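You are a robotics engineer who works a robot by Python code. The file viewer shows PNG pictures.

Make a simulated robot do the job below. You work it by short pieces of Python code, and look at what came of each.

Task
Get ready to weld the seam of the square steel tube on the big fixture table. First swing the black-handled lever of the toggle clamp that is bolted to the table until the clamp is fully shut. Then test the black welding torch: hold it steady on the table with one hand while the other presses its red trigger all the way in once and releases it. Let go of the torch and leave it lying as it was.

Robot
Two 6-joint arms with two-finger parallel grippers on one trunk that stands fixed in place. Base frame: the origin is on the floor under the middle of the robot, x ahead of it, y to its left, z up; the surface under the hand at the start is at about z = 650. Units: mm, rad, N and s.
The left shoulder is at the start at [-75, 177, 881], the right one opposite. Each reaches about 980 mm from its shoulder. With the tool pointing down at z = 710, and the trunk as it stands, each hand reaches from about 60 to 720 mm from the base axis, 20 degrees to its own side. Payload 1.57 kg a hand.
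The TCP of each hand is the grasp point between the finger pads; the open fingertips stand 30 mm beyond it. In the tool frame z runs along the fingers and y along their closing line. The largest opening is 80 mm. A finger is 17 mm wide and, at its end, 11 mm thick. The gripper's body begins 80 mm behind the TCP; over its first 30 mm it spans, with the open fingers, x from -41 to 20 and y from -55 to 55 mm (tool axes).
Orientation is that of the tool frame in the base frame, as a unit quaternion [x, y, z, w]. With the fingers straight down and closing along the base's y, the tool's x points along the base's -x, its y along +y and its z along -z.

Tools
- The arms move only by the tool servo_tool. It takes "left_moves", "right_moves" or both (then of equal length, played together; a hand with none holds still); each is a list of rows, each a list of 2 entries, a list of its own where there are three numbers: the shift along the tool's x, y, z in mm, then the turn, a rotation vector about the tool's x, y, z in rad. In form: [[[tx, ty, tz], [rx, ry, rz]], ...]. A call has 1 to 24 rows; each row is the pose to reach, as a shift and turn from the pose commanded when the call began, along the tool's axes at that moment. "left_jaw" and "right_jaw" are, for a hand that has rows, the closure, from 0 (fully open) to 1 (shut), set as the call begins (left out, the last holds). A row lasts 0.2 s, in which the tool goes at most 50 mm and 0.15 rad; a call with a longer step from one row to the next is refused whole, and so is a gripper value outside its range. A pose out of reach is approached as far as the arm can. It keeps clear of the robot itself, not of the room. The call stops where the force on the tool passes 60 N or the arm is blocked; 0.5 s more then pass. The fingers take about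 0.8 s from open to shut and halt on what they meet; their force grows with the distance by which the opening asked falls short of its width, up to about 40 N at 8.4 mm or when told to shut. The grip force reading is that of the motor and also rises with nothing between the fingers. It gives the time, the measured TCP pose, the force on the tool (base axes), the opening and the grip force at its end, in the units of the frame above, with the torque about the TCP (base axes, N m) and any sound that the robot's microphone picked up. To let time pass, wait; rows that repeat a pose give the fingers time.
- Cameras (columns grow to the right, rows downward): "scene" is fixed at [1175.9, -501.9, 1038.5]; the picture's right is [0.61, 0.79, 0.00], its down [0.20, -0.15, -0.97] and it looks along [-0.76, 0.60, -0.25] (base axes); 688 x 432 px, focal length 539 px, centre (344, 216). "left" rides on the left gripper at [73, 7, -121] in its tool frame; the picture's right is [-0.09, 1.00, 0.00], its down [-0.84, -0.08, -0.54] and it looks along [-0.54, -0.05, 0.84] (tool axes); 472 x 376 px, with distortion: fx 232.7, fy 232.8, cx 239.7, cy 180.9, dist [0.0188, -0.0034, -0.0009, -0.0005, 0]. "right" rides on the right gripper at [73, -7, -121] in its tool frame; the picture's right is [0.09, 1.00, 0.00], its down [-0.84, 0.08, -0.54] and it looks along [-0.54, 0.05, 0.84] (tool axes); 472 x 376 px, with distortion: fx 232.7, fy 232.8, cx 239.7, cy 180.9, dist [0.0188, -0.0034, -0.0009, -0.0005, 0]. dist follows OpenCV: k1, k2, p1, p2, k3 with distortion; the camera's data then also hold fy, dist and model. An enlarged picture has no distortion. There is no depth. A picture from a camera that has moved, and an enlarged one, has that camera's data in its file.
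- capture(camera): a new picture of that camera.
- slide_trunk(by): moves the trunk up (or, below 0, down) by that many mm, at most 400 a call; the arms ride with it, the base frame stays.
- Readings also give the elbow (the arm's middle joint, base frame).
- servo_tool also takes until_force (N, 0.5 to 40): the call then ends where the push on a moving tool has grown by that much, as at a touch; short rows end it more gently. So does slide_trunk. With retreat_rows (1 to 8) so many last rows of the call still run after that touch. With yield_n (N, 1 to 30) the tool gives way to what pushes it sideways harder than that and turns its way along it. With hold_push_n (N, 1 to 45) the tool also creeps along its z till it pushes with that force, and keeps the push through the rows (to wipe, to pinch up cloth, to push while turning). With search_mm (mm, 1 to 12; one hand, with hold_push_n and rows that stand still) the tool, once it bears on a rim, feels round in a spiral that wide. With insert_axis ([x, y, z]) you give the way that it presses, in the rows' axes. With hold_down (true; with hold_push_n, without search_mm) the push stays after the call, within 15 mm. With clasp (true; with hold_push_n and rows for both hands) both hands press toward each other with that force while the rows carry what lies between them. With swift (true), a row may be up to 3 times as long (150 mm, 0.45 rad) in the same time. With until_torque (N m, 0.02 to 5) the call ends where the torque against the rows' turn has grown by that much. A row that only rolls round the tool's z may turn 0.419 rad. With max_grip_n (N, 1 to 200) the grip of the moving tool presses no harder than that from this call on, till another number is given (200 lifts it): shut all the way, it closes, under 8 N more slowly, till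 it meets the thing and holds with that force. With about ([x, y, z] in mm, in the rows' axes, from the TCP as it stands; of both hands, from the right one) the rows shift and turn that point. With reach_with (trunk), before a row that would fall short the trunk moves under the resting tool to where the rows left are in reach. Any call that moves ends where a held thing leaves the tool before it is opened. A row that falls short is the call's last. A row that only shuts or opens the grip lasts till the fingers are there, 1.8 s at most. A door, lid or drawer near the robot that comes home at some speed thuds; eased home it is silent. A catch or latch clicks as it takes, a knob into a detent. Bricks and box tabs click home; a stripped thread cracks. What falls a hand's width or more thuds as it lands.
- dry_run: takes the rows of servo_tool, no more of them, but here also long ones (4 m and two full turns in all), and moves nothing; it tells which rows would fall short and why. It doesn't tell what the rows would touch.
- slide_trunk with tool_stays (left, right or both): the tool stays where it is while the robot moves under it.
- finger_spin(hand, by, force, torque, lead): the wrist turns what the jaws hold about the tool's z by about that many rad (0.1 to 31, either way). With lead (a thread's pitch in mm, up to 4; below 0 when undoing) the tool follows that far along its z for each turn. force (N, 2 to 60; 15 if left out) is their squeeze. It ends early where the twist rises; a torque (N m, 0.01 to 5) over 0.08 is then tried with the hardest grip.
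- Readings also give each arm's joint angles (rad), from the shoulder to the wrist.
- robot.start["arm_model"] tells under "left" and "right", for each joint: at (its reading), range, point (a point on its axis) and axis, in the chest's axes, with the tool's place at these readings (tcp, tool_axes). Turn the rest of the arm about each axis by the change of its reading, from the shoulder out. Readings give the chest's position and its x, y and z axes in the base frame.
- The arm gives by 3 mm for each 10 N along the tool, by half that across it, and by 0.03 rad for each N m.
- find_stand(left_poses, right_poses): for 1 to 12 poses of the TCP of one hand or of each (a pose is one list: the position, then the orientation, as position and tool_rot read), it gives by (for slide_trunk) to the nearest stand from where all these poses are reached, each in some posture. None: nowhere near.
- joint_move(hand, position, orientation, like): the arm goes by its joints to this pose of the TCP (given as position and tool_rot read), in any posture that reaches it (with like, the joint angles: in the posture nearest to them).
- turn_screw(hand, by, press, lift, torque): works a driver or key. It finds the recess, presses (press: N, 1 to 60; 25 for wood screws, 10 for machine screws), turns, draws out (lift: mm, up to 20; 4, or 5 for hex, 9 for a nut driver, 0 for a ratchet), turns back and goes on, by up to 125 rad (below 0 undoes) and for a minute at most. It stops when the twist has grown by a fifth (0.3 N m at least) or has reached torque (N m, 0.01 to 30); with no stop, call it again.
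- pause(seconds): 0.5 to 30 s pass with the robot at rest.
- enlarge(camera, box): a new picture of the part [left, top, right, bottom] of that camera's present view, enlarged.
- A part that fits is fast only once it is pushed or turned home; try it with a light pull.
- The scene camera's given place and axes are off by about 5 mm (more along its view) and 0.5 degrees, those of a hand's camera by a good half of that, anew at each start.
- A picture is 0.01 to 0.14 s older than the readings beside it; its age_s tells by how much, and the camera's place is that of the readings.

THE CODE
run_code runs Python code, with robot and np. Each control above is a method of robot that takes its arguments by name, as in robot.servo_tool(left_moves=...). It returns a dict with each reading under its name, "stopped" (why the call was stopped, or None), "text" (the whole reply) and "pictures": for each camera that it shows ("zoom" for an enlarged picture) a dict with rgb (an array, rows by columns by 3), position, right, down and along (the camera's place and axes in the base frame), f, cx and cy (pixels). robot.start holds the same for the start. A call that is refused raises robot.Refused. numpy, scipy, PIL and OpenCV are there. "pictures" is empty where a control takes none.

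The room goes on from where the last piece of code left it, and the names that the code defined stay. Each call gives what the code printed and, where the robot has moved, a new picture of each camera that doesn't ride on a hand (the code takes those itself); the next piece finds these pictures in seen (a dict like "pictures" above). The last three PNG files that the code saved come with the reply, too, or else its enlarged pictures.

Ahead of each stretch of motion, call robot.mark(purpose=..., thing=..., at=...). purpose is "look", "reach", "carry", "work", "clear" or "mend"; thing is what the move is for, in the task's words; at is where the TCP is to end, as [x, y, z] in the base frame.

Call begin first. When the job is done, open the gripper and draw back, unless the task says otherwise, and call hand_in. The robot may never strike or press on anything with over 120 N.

Request:
begin()

```text
The code runs in /workdir/runs/start0.
time: 0.0
left_position: [493.3, 233.7, 1000.1]
left_tool_rot: [-0.001, 1.0, 0.0, -0.001]
left_force: [0.5, 0.5, 0.4]
left_wrist_torque: [0.0, 0.0, 0.02]
left_grip_width: 79.9
left_grasp_force: 0.1
left_joint angles: [0.115, 0.293, 0.0, 1.199, 0.023, 1.377, -0.117]
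left_elbow: [87.6, 188.9, 1184.2]
right_position: [501.4, -249.7, 1030.1]
right_tool_rot: [0.001, 1.0, -0.001, 0.0]
right_force: [-0.4, 0.8, -0.1]
right_wrist_torque: [-0.02, 0.0, 0.03]
right_grip_width: 80.0
right_grasp_force: 0.0
right_joint angles: [0.147, 0.361, 0.0, 1.065, 0.028, 1.377, -0.148]
right_elbow: [104.1, -189.2, 1171.6]
trunk travel left (down, up): [-162.0, 166.0]
chest position: [-103.7, -0.3, 886.7]
chest axes: [[0.981, -0.0002, -0.1939], [0.0002, 1.0, 0.0], [0.1939, 0.0, 0.981]]
at 0 s; pictures: scene
```

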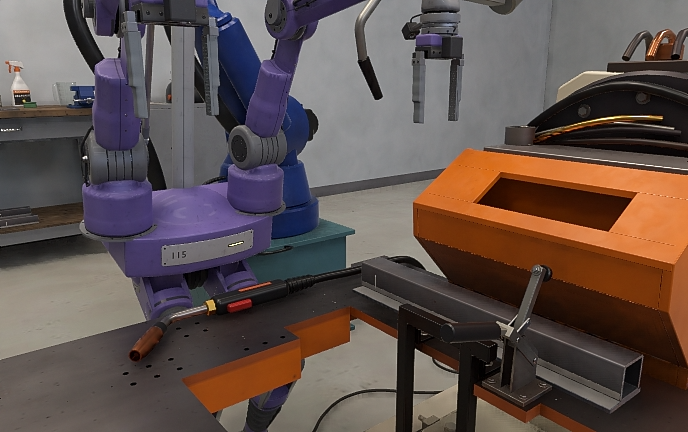

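```python
from PIL import Image
import json
print({k:(v if k not in('pictures',) else list(v.keys())) for k,v in robot.start.items() if k!='text'})
P={}
for c in ['left','right','scene']:
    r=robot.capture(camera=c)
    P[c]=r['pictures'][c]
    print(c,{k:v for k,v in P[c].items() if k!='rgb'})
def sv(p,n,s=2):
    im=Image.fromarray(p['rgb']); im=im.resize((im.width*s,im.height*s),Image.LANCZOS); im.save(n)
sv(P['left'],'l0.png');sv(P['right'],'r0.png');sv(P['scene'],'s0.png')
```

```text
{'stopped': None, 'time': 0.0, 'left_position': [493.3, 233.7, 1000.1], 'left_tool_rot': [-0.001, 1.0, 0.0, -0.001], 'left_force': [0.5, 0.5, 0.4], 'left_wrist_torque': [0.0, 0.0, 0.02], 'left_grip_width': 79.9, 'left_grasp_force': 0.1, 'left_joint angles': [0.115, 0.293, 0.0, 1.199, 0.023, 1.377, -0.117], 'left_elbow': [87.6, 188.9, 1184.2], 'right_position': [501.4, -249.7, 1030.1], 'right_tool_rot': [0.001, 1.0, -0.001, 0.0], 'right_force': [-0.4, 0.8, -0.1], 'right_wrist_torque': [-0.02, 0.0, 0.03], 'right_grip_width': 80.0, 'right_grasp_force': 0.0, 'right_joint angles': [0.147, 0.361, 0.0, 1.065, 0.028, 1.377, -0.148], 'right_elbow': [104.1, -189.2, 1171.6], 'trunk travel left (down, up)': [-162.0, 166.0], 'chest position': [-103.7, -0.3, 886.7], 'chest axes': [[0.981, -0.0002, -0.1939], [0.0002, 1.0, 0.0], [0.1939, 0.0, 0.981]], 'pictures': ['scene', 'right', 'left'], 'arm_model': {'left': {'at': [0.11467, 0.29287, 0.0, 1.19817, 0.02217, 1.37619, -0.11694], 'range': [[-2.25147, 2.25147], [-0.90757, 1.46608], [0.0, 0.0], [0.48869, 2.9147], [-2.86234, 2.86234], [-2.00713, 2.00713], [-3.00197, 3.00197]], 'point': [[30.0, 176.6, -161.9], [30.0, 176.6, 0.0], [59.5, 180.0, 98.6], [128.4, 187.9, 328.6], [421.5, 221.7, 443.9], [520.9, 233.1, 443.9], [533.5, 233.2, 380.2]], 'axis': [[0.0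, 0.0, 1.0], [0.0, 0.0, 0.0], [0.0, 0.0, 0.0], [0.0, 0.0, 0.0], [-0.9934, -0.1145, 0.0], [-0.1145, 0.9932, -0.0222], [-0.1946, -0.0005, 0.9809]], 'slides': [False, False, False, False, False, False, False], 'tcp': [563.7, 233.2, 228.1], 'tool_axes': [[-0.9809, 0.0, -0.1946], [-0.0001, 1.0, 0.0004], [0.1946, 0.0005, -0.9809]]}, 'right': {'at': [0.14591, 0.36198, 0.0, 1.06448, 0.0288, 1.37759, -0.14853], 'range': [[-2.25147, 2.25147], [-0.90757, 1.46608], [0.0, 0.0], [0.48869, 2.9147], [-2.86234, 2.86234], [-2.00713, 2.00713], [-3.00197, 3.00197]], 'point': [[30.0, -176.6, -161.9], [30.0, -176.6, 0.0], [66.1, -181.9, 96.3], [150.2, -194.2, 321.0], [424.3, -234.5, 474.6], [523.3, -249.0, 474.6], [535.9, -249.0, 410.8]], 'axis': [[0.0, 0.0, -1.0], [0.0, 0.0, 0.0], [0.0, 0.0, 0.0], [0.0, 0.0, 0.0], [0.9894, -0.1453, 0.0], [0.1453, 0.989, 0.0287], [0.1941, 0.0, -0.981]], 'slides': [False, False, False, False, False, False, False], 'tcp': [566.0, -249.0, 258.8], 'tool_axes': [[-0.981, 0.0002, -0.1941], [0.0002, 1.0, 0.0], [0.1941, 0.0, -0.981]]}}}
left {'position': array([ 419.3,  240.1, 1123. ]), 'right': array([9.290e-02, 9.956e-01, 8.000e-04]), 'down': array([ 0.8361, -0.0784,  0.5429]), 'along': array([ 0.5407, -0.0497, -0.8398]), 'f': 232.7, 'cx': 239.7, 'cy': 180.9, 'fy': 232.8, 'dist': array([ 0.0188, -0.0034, -0.0009, -0.0005,  0.    ]), 'model': 'radial', 'age_s': 0.019}
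right {'position': array([ 426.5, -255.4, 1151.4]), 'right': array([-9.230e-02,  9.957e-01,  8.000e-04]), 'down': array([0.8368, 0.0772, 0.542 ]), 'along': array([ 0.5396,  0.0508, -0.8403]), 'f': 232.7, 'cx': 239.7, 'cy': 180.9, 'fy': 232.8, 'dist': array([ 0.0188, -0.0034, -0.0009, -0.0005,  0.    ]), 'model': 'radial', 'age_s': 0.03}
scene {'position': array([1175.9, -501.9, 1038.5]), 'right': array([0.6149, 0.7886, 0.    ]), 'down': array([ 0.1962, -0.153 , -0.9686]), 'along': array([-0.7638,  0.5955, -0.2488]), 'f': 539.3, 'cx': 344.0, 'cy': 216.0, 'age_s': 0.104}
at 0 s; pictures: l0.png, r0.png, s0.png
```

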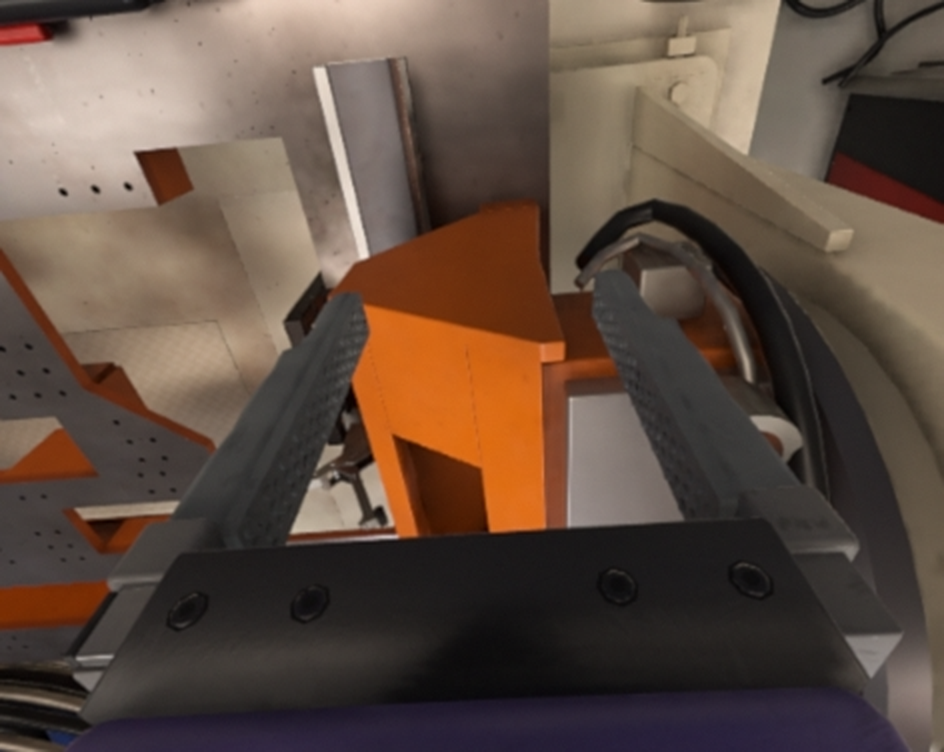

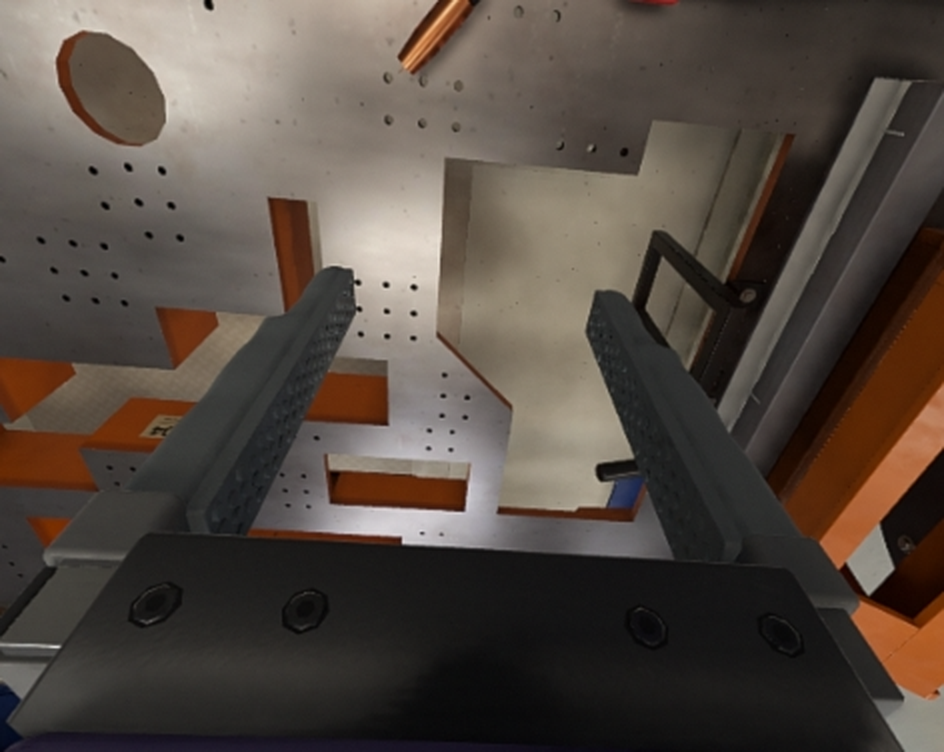

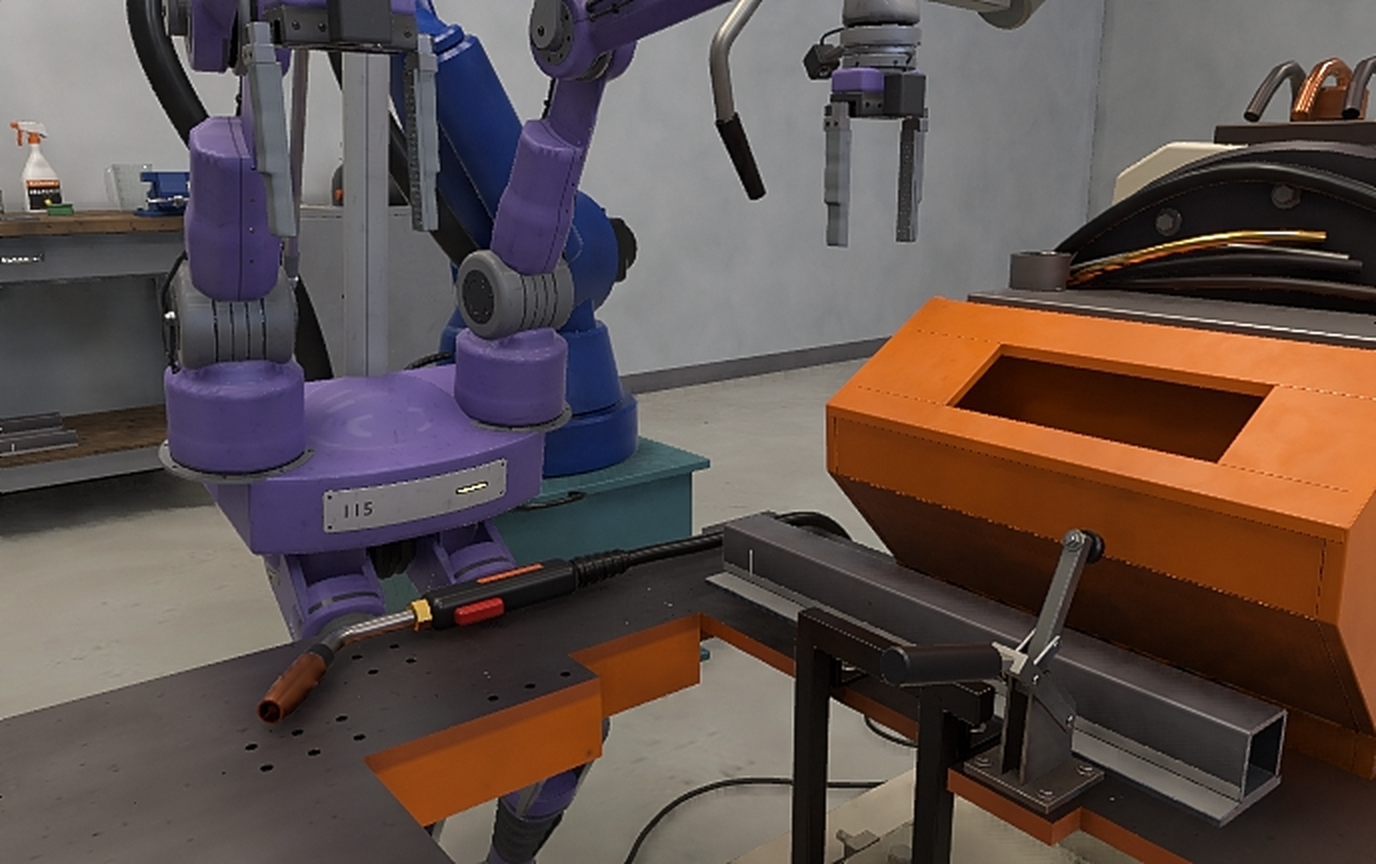

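```python
Z={}
def zoom(c,box,n):
    r=robot.enlarge(camera=c,box=box); p=r['pictures']['zoom']; Z[n]=p
    Image.fromarray(p['rgb']).save(n+'.png'); print(n,p['rgb'].shape,{k:v for k,v in p.items() if k!='rgb'}); return p
zoom('scene',[420,250,590,420],'zc')
zoom('scene',[115,255,325,375],'zt')
zoom('left',[135,200,225,285],'zl')
```

```text
zc (432, 688, 3) {'position': array([1175.9, -501.9, 1038.5]), 'right': array([0.6149, 0.7886, 0.    ]), 'down': array([ 0.1962, -0.153 , -0.9686]), 'along': array([-0.7638,  0.5955, -0.2488]), 'f': 1370.5, 'cx': -65.1, 'cy': -86.4, 'age_s': 0.104}
zt (432, 688, 3) {'position': array([1175.9, -501.9, 1038.5]), 'right': array([0.6149, 0.7886, 0.    ]), 'down': array([ 0.1962, -0.153 , -0.9686]), 'along': array([-0.7638,  0.5955, -0.2488]), 'f': 1767.0, 'cx': 750.2, 'cy': -108.3, 'age_s': 0.104}
zl (376, 472, 3) {'position': array([ 419.3,  240.1, 1123. ]), 'right': array([9.290e-02, 9.956e-01, 8.000e-04]), 'down': array([ 0.8361, -0.0784,  0.5429]), 'along': array([ 0.5407, -0.0497, -0.8398]), 'f': 1034.3, 'cx': 500.1, 'cy': -84.9, 'age_s': 0.019}
at 0 s; pictures: zc.png, zt.png, zl.png
```

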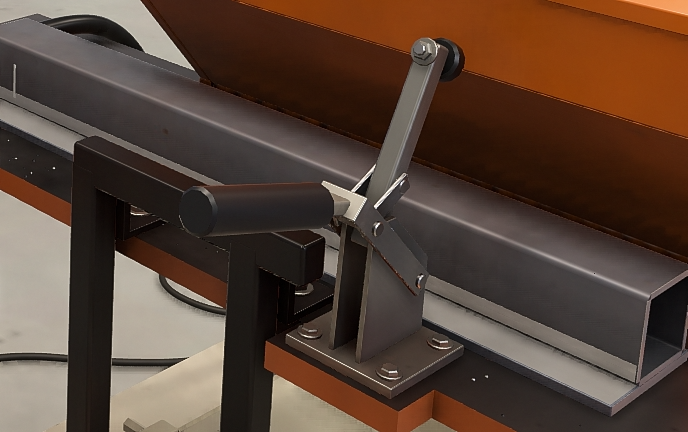

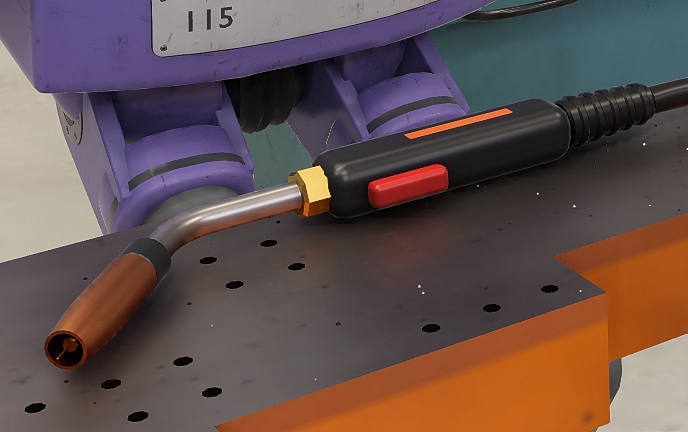

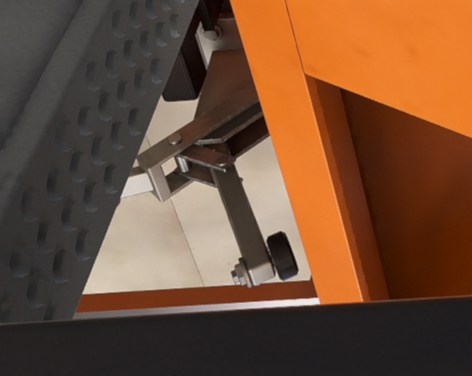

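```python
def zoom(c,box,n,s=2):
    r=robot.enlarge(camera=c,box=box); p=r['pictures']['zoom']; Z[n]=p
    sv(p,n+'.png',s); print(n,p['rgb'].shape,{k:v for k,v in p.items() if k in('f','cx','cy')}); return p
zoom('scene',[435,300,555,375],'zc2')
zoom('scene',[460,345,580,420],'zc3')
zoom('right',[280,205,360,265],'zr')
```

```text
zc2 (432, 688, 3) {'f': 3092.2, 'cx': -521.7, 'cy': -480.6}
zc3 (432, 688, 3) {'f': 3092.2, 'cx': -665.1, 'cy': -738.6}
zr (376, 472, 3) {'f': 1380.4, 'cx': -238.8, 'cy': -132.1}
at 0 s; pictures: zc2.png, zc3.png, zr.png
```

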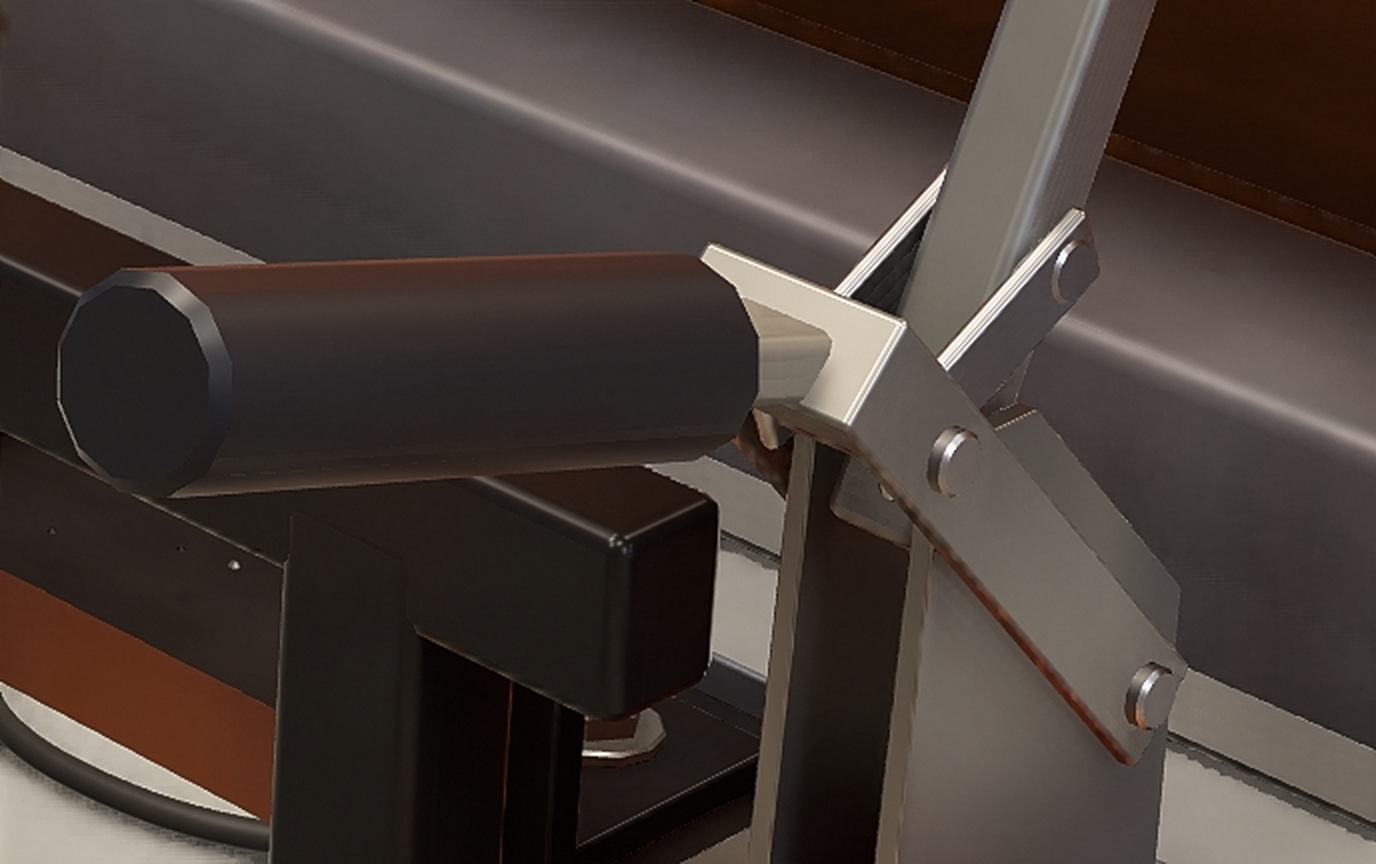

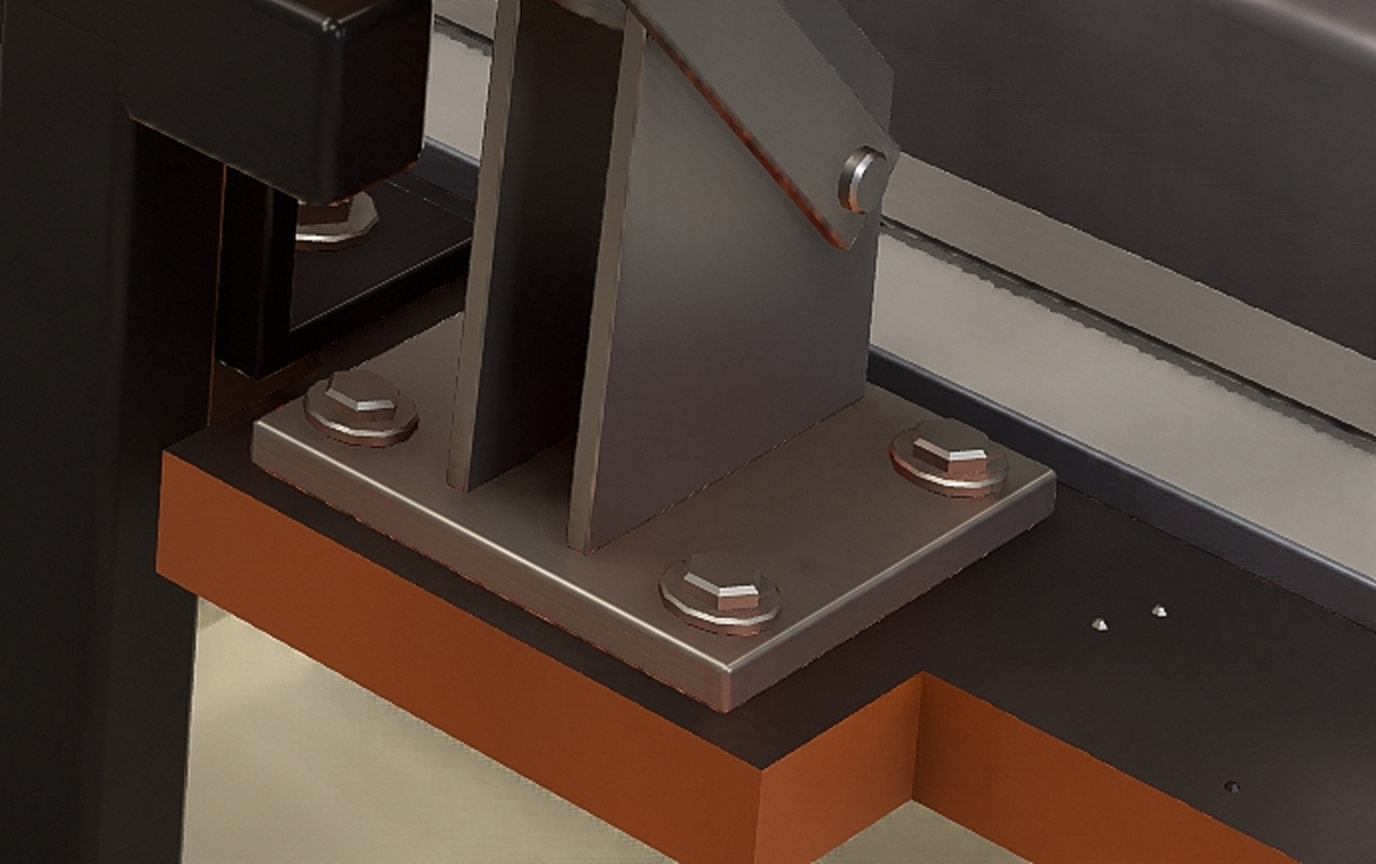

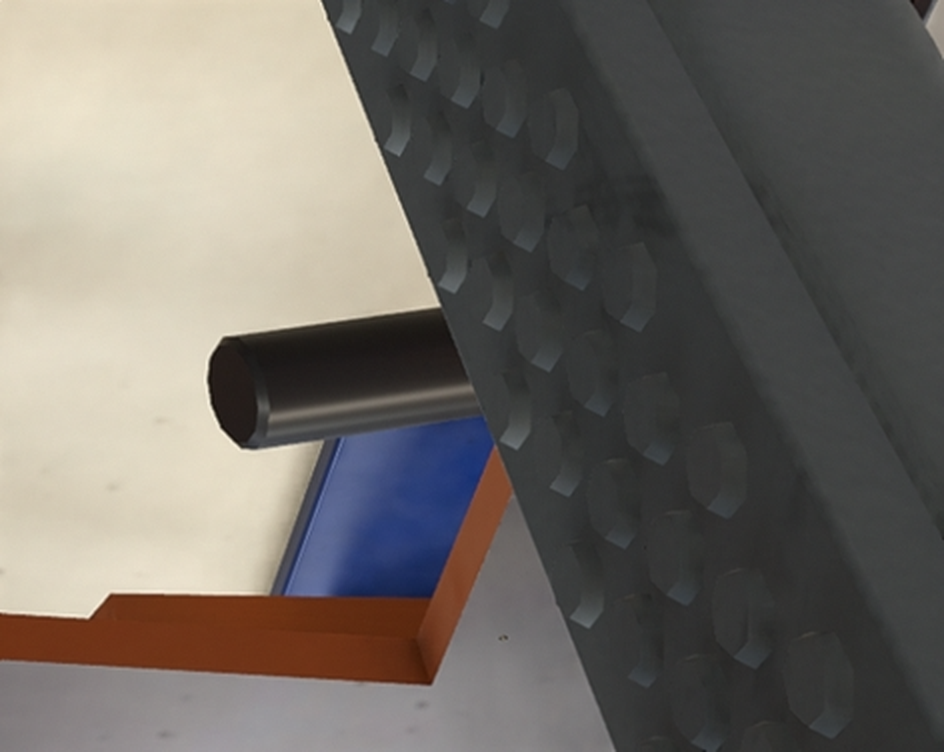

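```python
import cv2
from scipy.spatial.transform import Rotation as Rot
np.set_printoptions(precision=3,suppress=True,linewidth=160)
def ray(p,u,v,s=1):
    if s!=1: u=(u+0.5)/s-0.5+0.25; v=(v+0.5)/s-0.5+0.25
    f=p['f'];fy=p.get('fy',f)
    if 'dist' in p:
        K=np.array([[f,0,p['cx']],[0,fy,p['cy']],[0,0,1]])
        x,y=cv2.undistortPoints(np.array([[[u,v]]],float),K,np.array(p['dist']))[0,0]
    else: x=(u-p['cx'])/f;y=(v-p['cy'])/fy
    d=x*np.array(p['right'])+y*np.array(p['down'])+np.array(p['along'])
    return np.array(p['position'],float),d/np.linalg.norm(d)
def tri(*rs):
    A=np.zeros((3,3));b=np.zeros(3)
    for o,d in rs:
        M=np.eye(3)-np.outer(d,d);A+=M;b+=M@o
    X=np.linalg.solve(A,b)
    return X,[round(float(np.linalg.norm(np.cross(X-o,d))),1) for o,d in rs]
def pl(r,ax,val):
    o,d=r;return o+d*(val-o[ax])/d[ax]
def proj(p,X):
    v=np.array(X,float)-p['position'];x,y,z=v@p['right'],v@p['down'],v@p['along']
    x/=z;y/=z
    if 'dist' in p:
        k1,k2,p1,p2,k3=p['dist'];r2=x*x+y*y;k=1+k1*r2+k2*r2*r2
        x,y=x*k+2*p1*x*y+p2*(r2+2*x*x),y*k+p1*(r2+2*y*y)+2*p2*x*y
    return np.array([p['f']*x+p['cx'],p.get('fy',p['f'])*y+p['cy']])
print('handle end',tri(ray(Z['zc2'],133,388,2),ray(Z['zr'],233,392,2)))
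# holes
for a,b,c in [((431,328),(560,146),(63,191)),((491,308),(592,148),(96,188)),((549,289),(624,152),(128,186))]:
    print('hole',tri(ray(Z['zt'],*a),ray(P['right'],*b,2),ray(P['left'],*c,2)))
print('corner',tri(ray(Z['zt'],606,293),ray(P['right'],638,175,2),ray(P['left'],159,205,2)))
print('corner',tri(ray(Z['zt'],553,256),ray(P['right'],652,121,2),ray(P['left'],135,151,2)))
print('spindle nut',tri(ray(Z['zc'],421,52),ray(Z['zl'],234,273)))
print('nozzle',tri(ray(Z['zt'],66,350),ray(P['right'],405,66,2)))
for z in [650,656]:
  print(z)
  for uv in [(252,422),(728,668),(1055,473),(252,461),(726,713),(1053,512),(163,451),(762,770),(922,672),(586,554),(864,398),(467,492)]:
    print(uv,pl(ray(Z['zc3'],*uv,2),2,z))
zoom('left',[155,215,200,250],'zl2')
zoom('left',[0,0,90,60],'zl3')
zoom('right',[180,0,360,100],'zr3')
```

```text
handle end (array([815.945, -77.894, 764.175]), [0.3, 0.3])
hole (array([ 493.899, -167.503,  642.518]), [8.5, 3.0, 7.0])
hole (array([ 493.455, -135.286,  641.849]), [8.2, 3.5, 6.7])
hole (array([ 494.224, -103.273,  642.194]), [8.0, 3.6, 6.9])
corner (array([514.242, -83.067, 641.386]), [7.5, 3.5, 6.5])
corner (array([464.786, -82.598, 641.386]), [7.6, 3.5, 6.0])
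spindle nut (array([818.611,  77.581, 802.816]), [2.8, 2.8])
nozzle (array([ 440.044, -314.712,  653.406]), [6.4, 6.4])
650
(252, 422) [787.413  31.698 650.   ]
(728, 668) [849.636  32.822 650.   ]
(1055, 473) [850.111  94.897 650.   ]
(252, 461) [792.58   25.118 650.   ]
(726, 713) [854.328  25.556 650.   ]
(1053, 512) [854.383  87.546 650.   ]
(163, 451) [785.024  18.787 650.   ]
(762, 770) [862.591  19.775 650.   ]
(922, 672) [862.87   48.601 650.   ]
(586, 554) [827.207  39.187 650.   ]
(864, 398) [827.753  91.707 650.   ]
(467, 492) [811.51   39.106 650.   ]
656
(252, 422) [793.413  23.457 656.   ]
(728, 668) [854.675  24.564 656.   ]
(1055, 473) [855.143  85.68  656.   ]
(252, 461) [798.5    16.979 656.   ]
(726, 713) [859.294  17.41  656.   ]
(1053, 512) [859.348  78.442 656.   ]
(163, 451) [791.061  10.745 656.   ]
(762, 770) [867.429  11.718 656.   ]
(922, 672) [867.705  40.099 656.   ]
(586, 554) [832.592  30.83  656.   ]
(864, 398) [833.13   82.539 656.   ]
(467, 492) [817.137  30.751 656.   ]
zl2 (376, 472, 3) {'f': 2449.1, 'cx': 888.5, 'cy': -353.6}
zl3 (376, 472, 3) {'f': 1252.2, 'cx': 1263.1, 'cy': 983.8}
zr3 (376, 472, 3) {'f': 613.7, 'cx': 156.6, 'cy': 512.1}
at 0 s; pictures: zl2.png, zl3.png, zr3.png
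```

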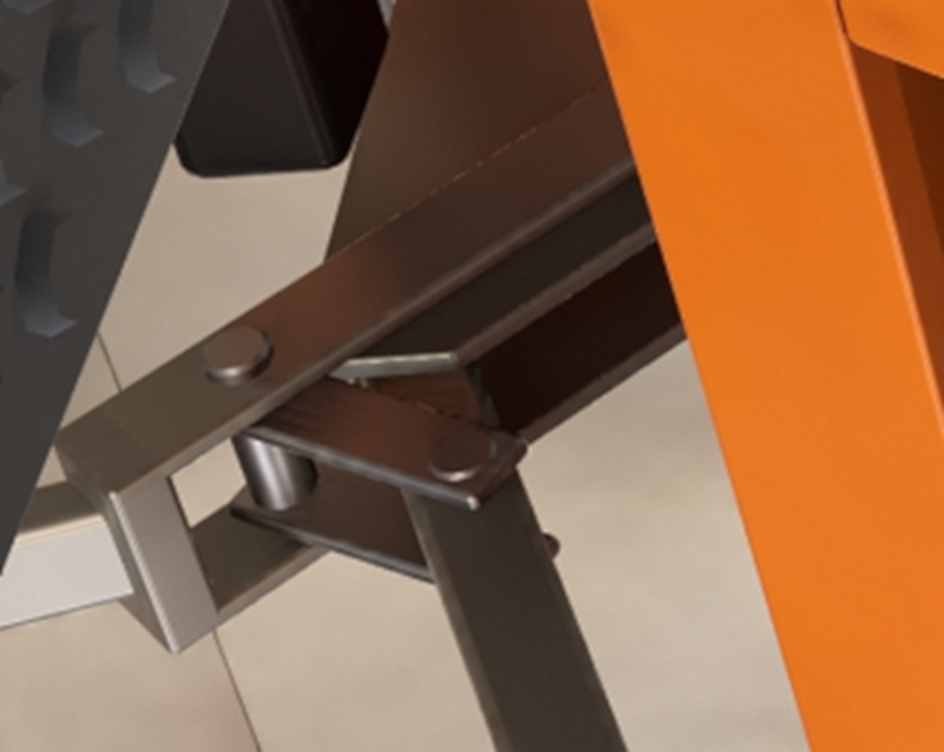

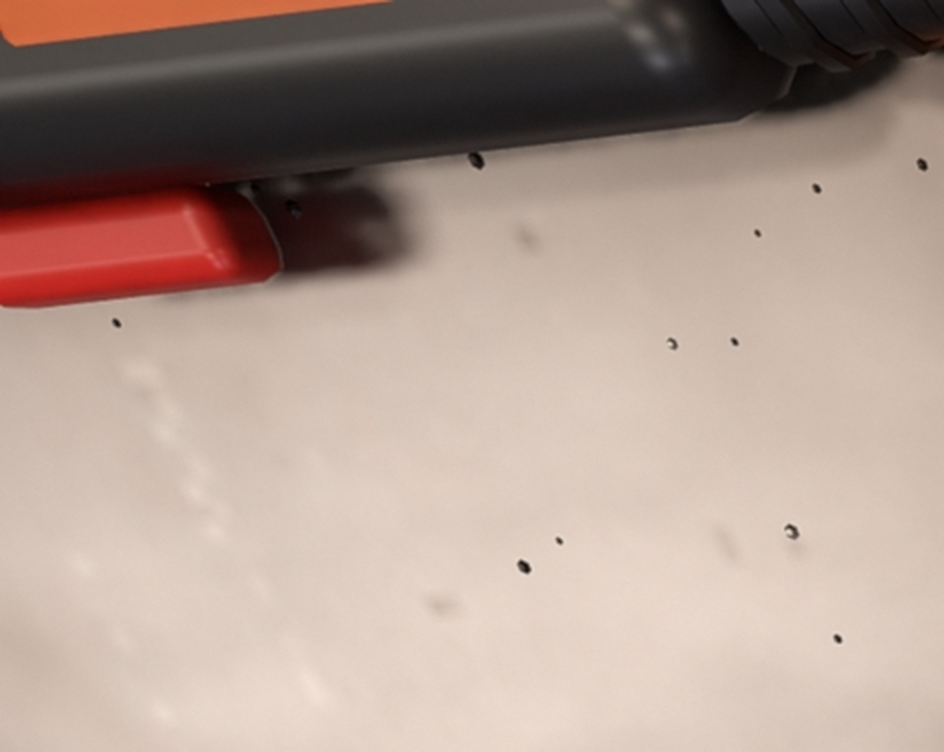

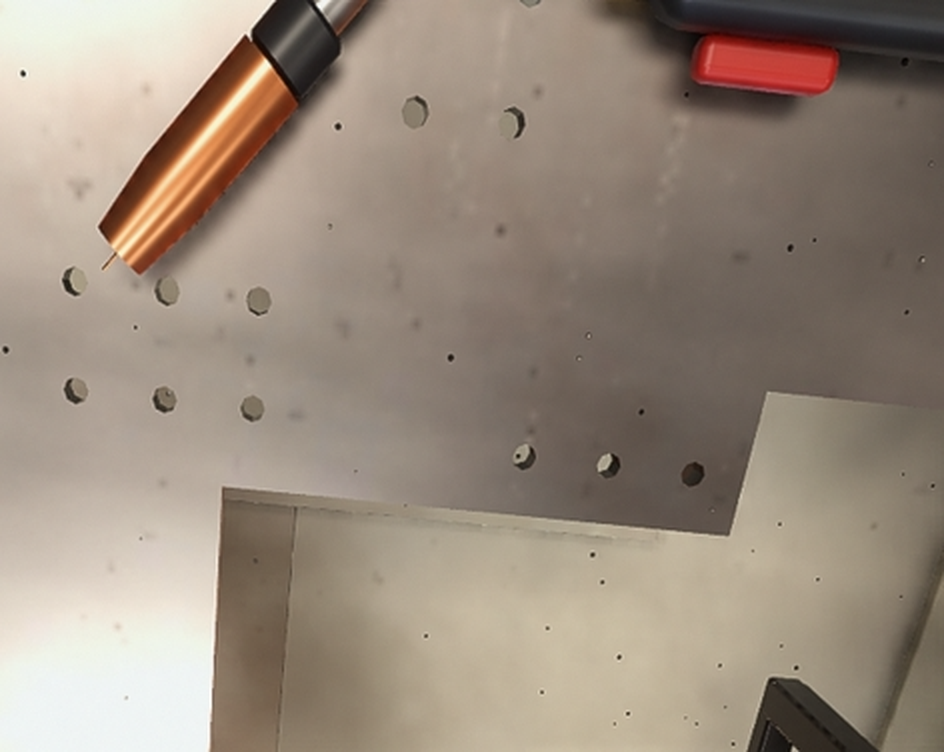

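```python
zoom('scene',[115,60,235,135],'zfr')
zoom('scene',[380,65,500,140],'zfl')
zoom('scene',[225,295,365,385],'zh')
```

```text
zfr (432, 688, 3) {'f': 3092.2, 'cx': 1312.9, 'cy': 895.4}
zfl (432, 688, 3) {'f': 3092.2, 'cx': -206.4, 'cy': 866.7}
zh (432, 688, 3) {'f': 2588.8, 'cx': 579.2, 'cy': -379.2}
at 0 s; pictures: zfr.png, zfl.png, zh.png
```

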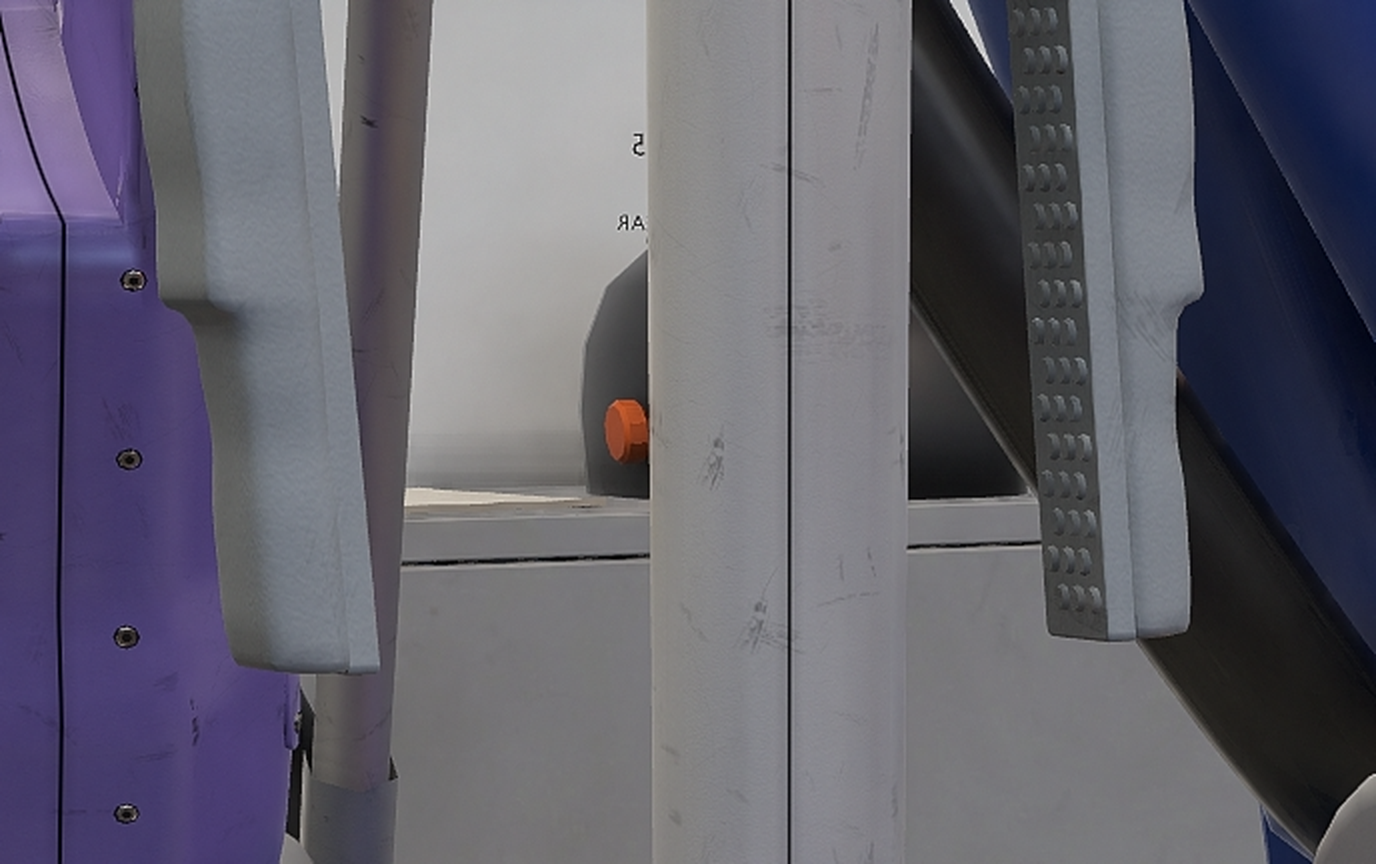

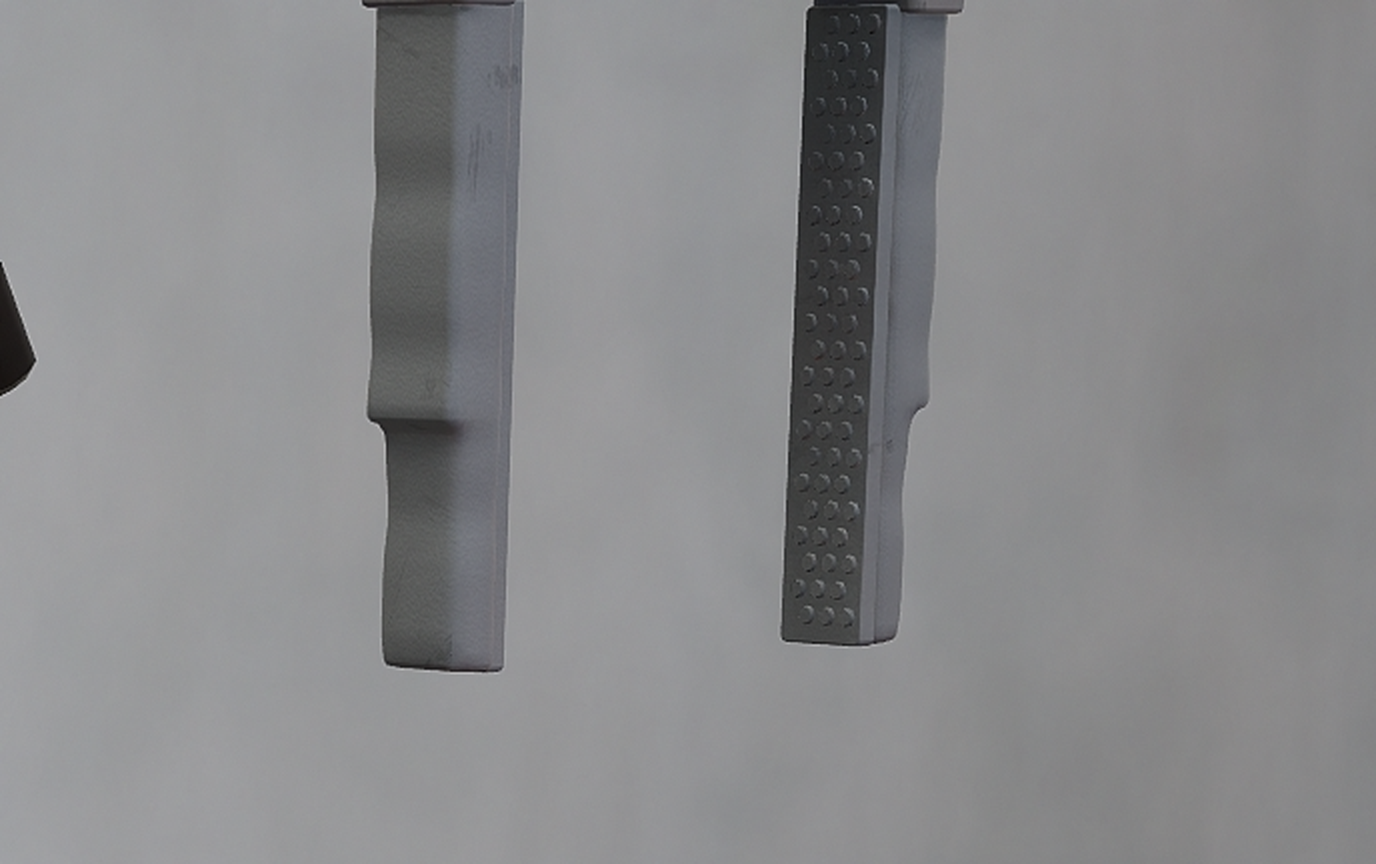

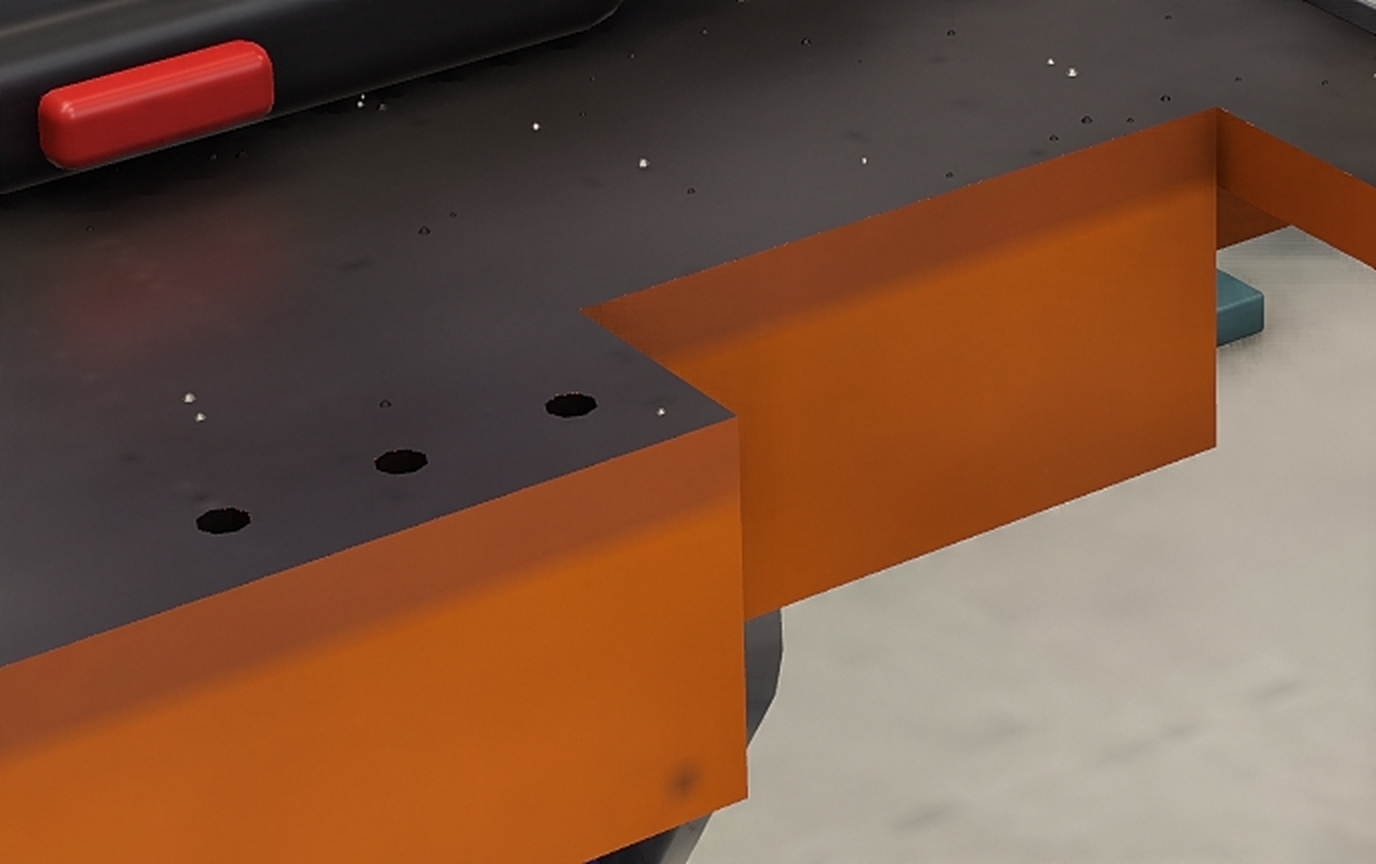

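```python
zoom('left',[10,20,210,130],'zl4')
zoom('right',[300,20,472,170],'zr4')
zoom('scene',[335,240,475,330],'zs4')
```

```text
zl4 (376, 472, 3) {'f': 559.0, 'cx': 542.5, 'cy': 439.2}
zr4 (376, 472, 3) {'f': 589.3, 'cx': -129.9, 'cy': 402.9}
zs4 (432, 688, 3) {'f': 2588.8, 'cx': 51.2, 'cy': -115.2}
at 0 s; pictures: zl4.png, zr4.png, zs4.png
```

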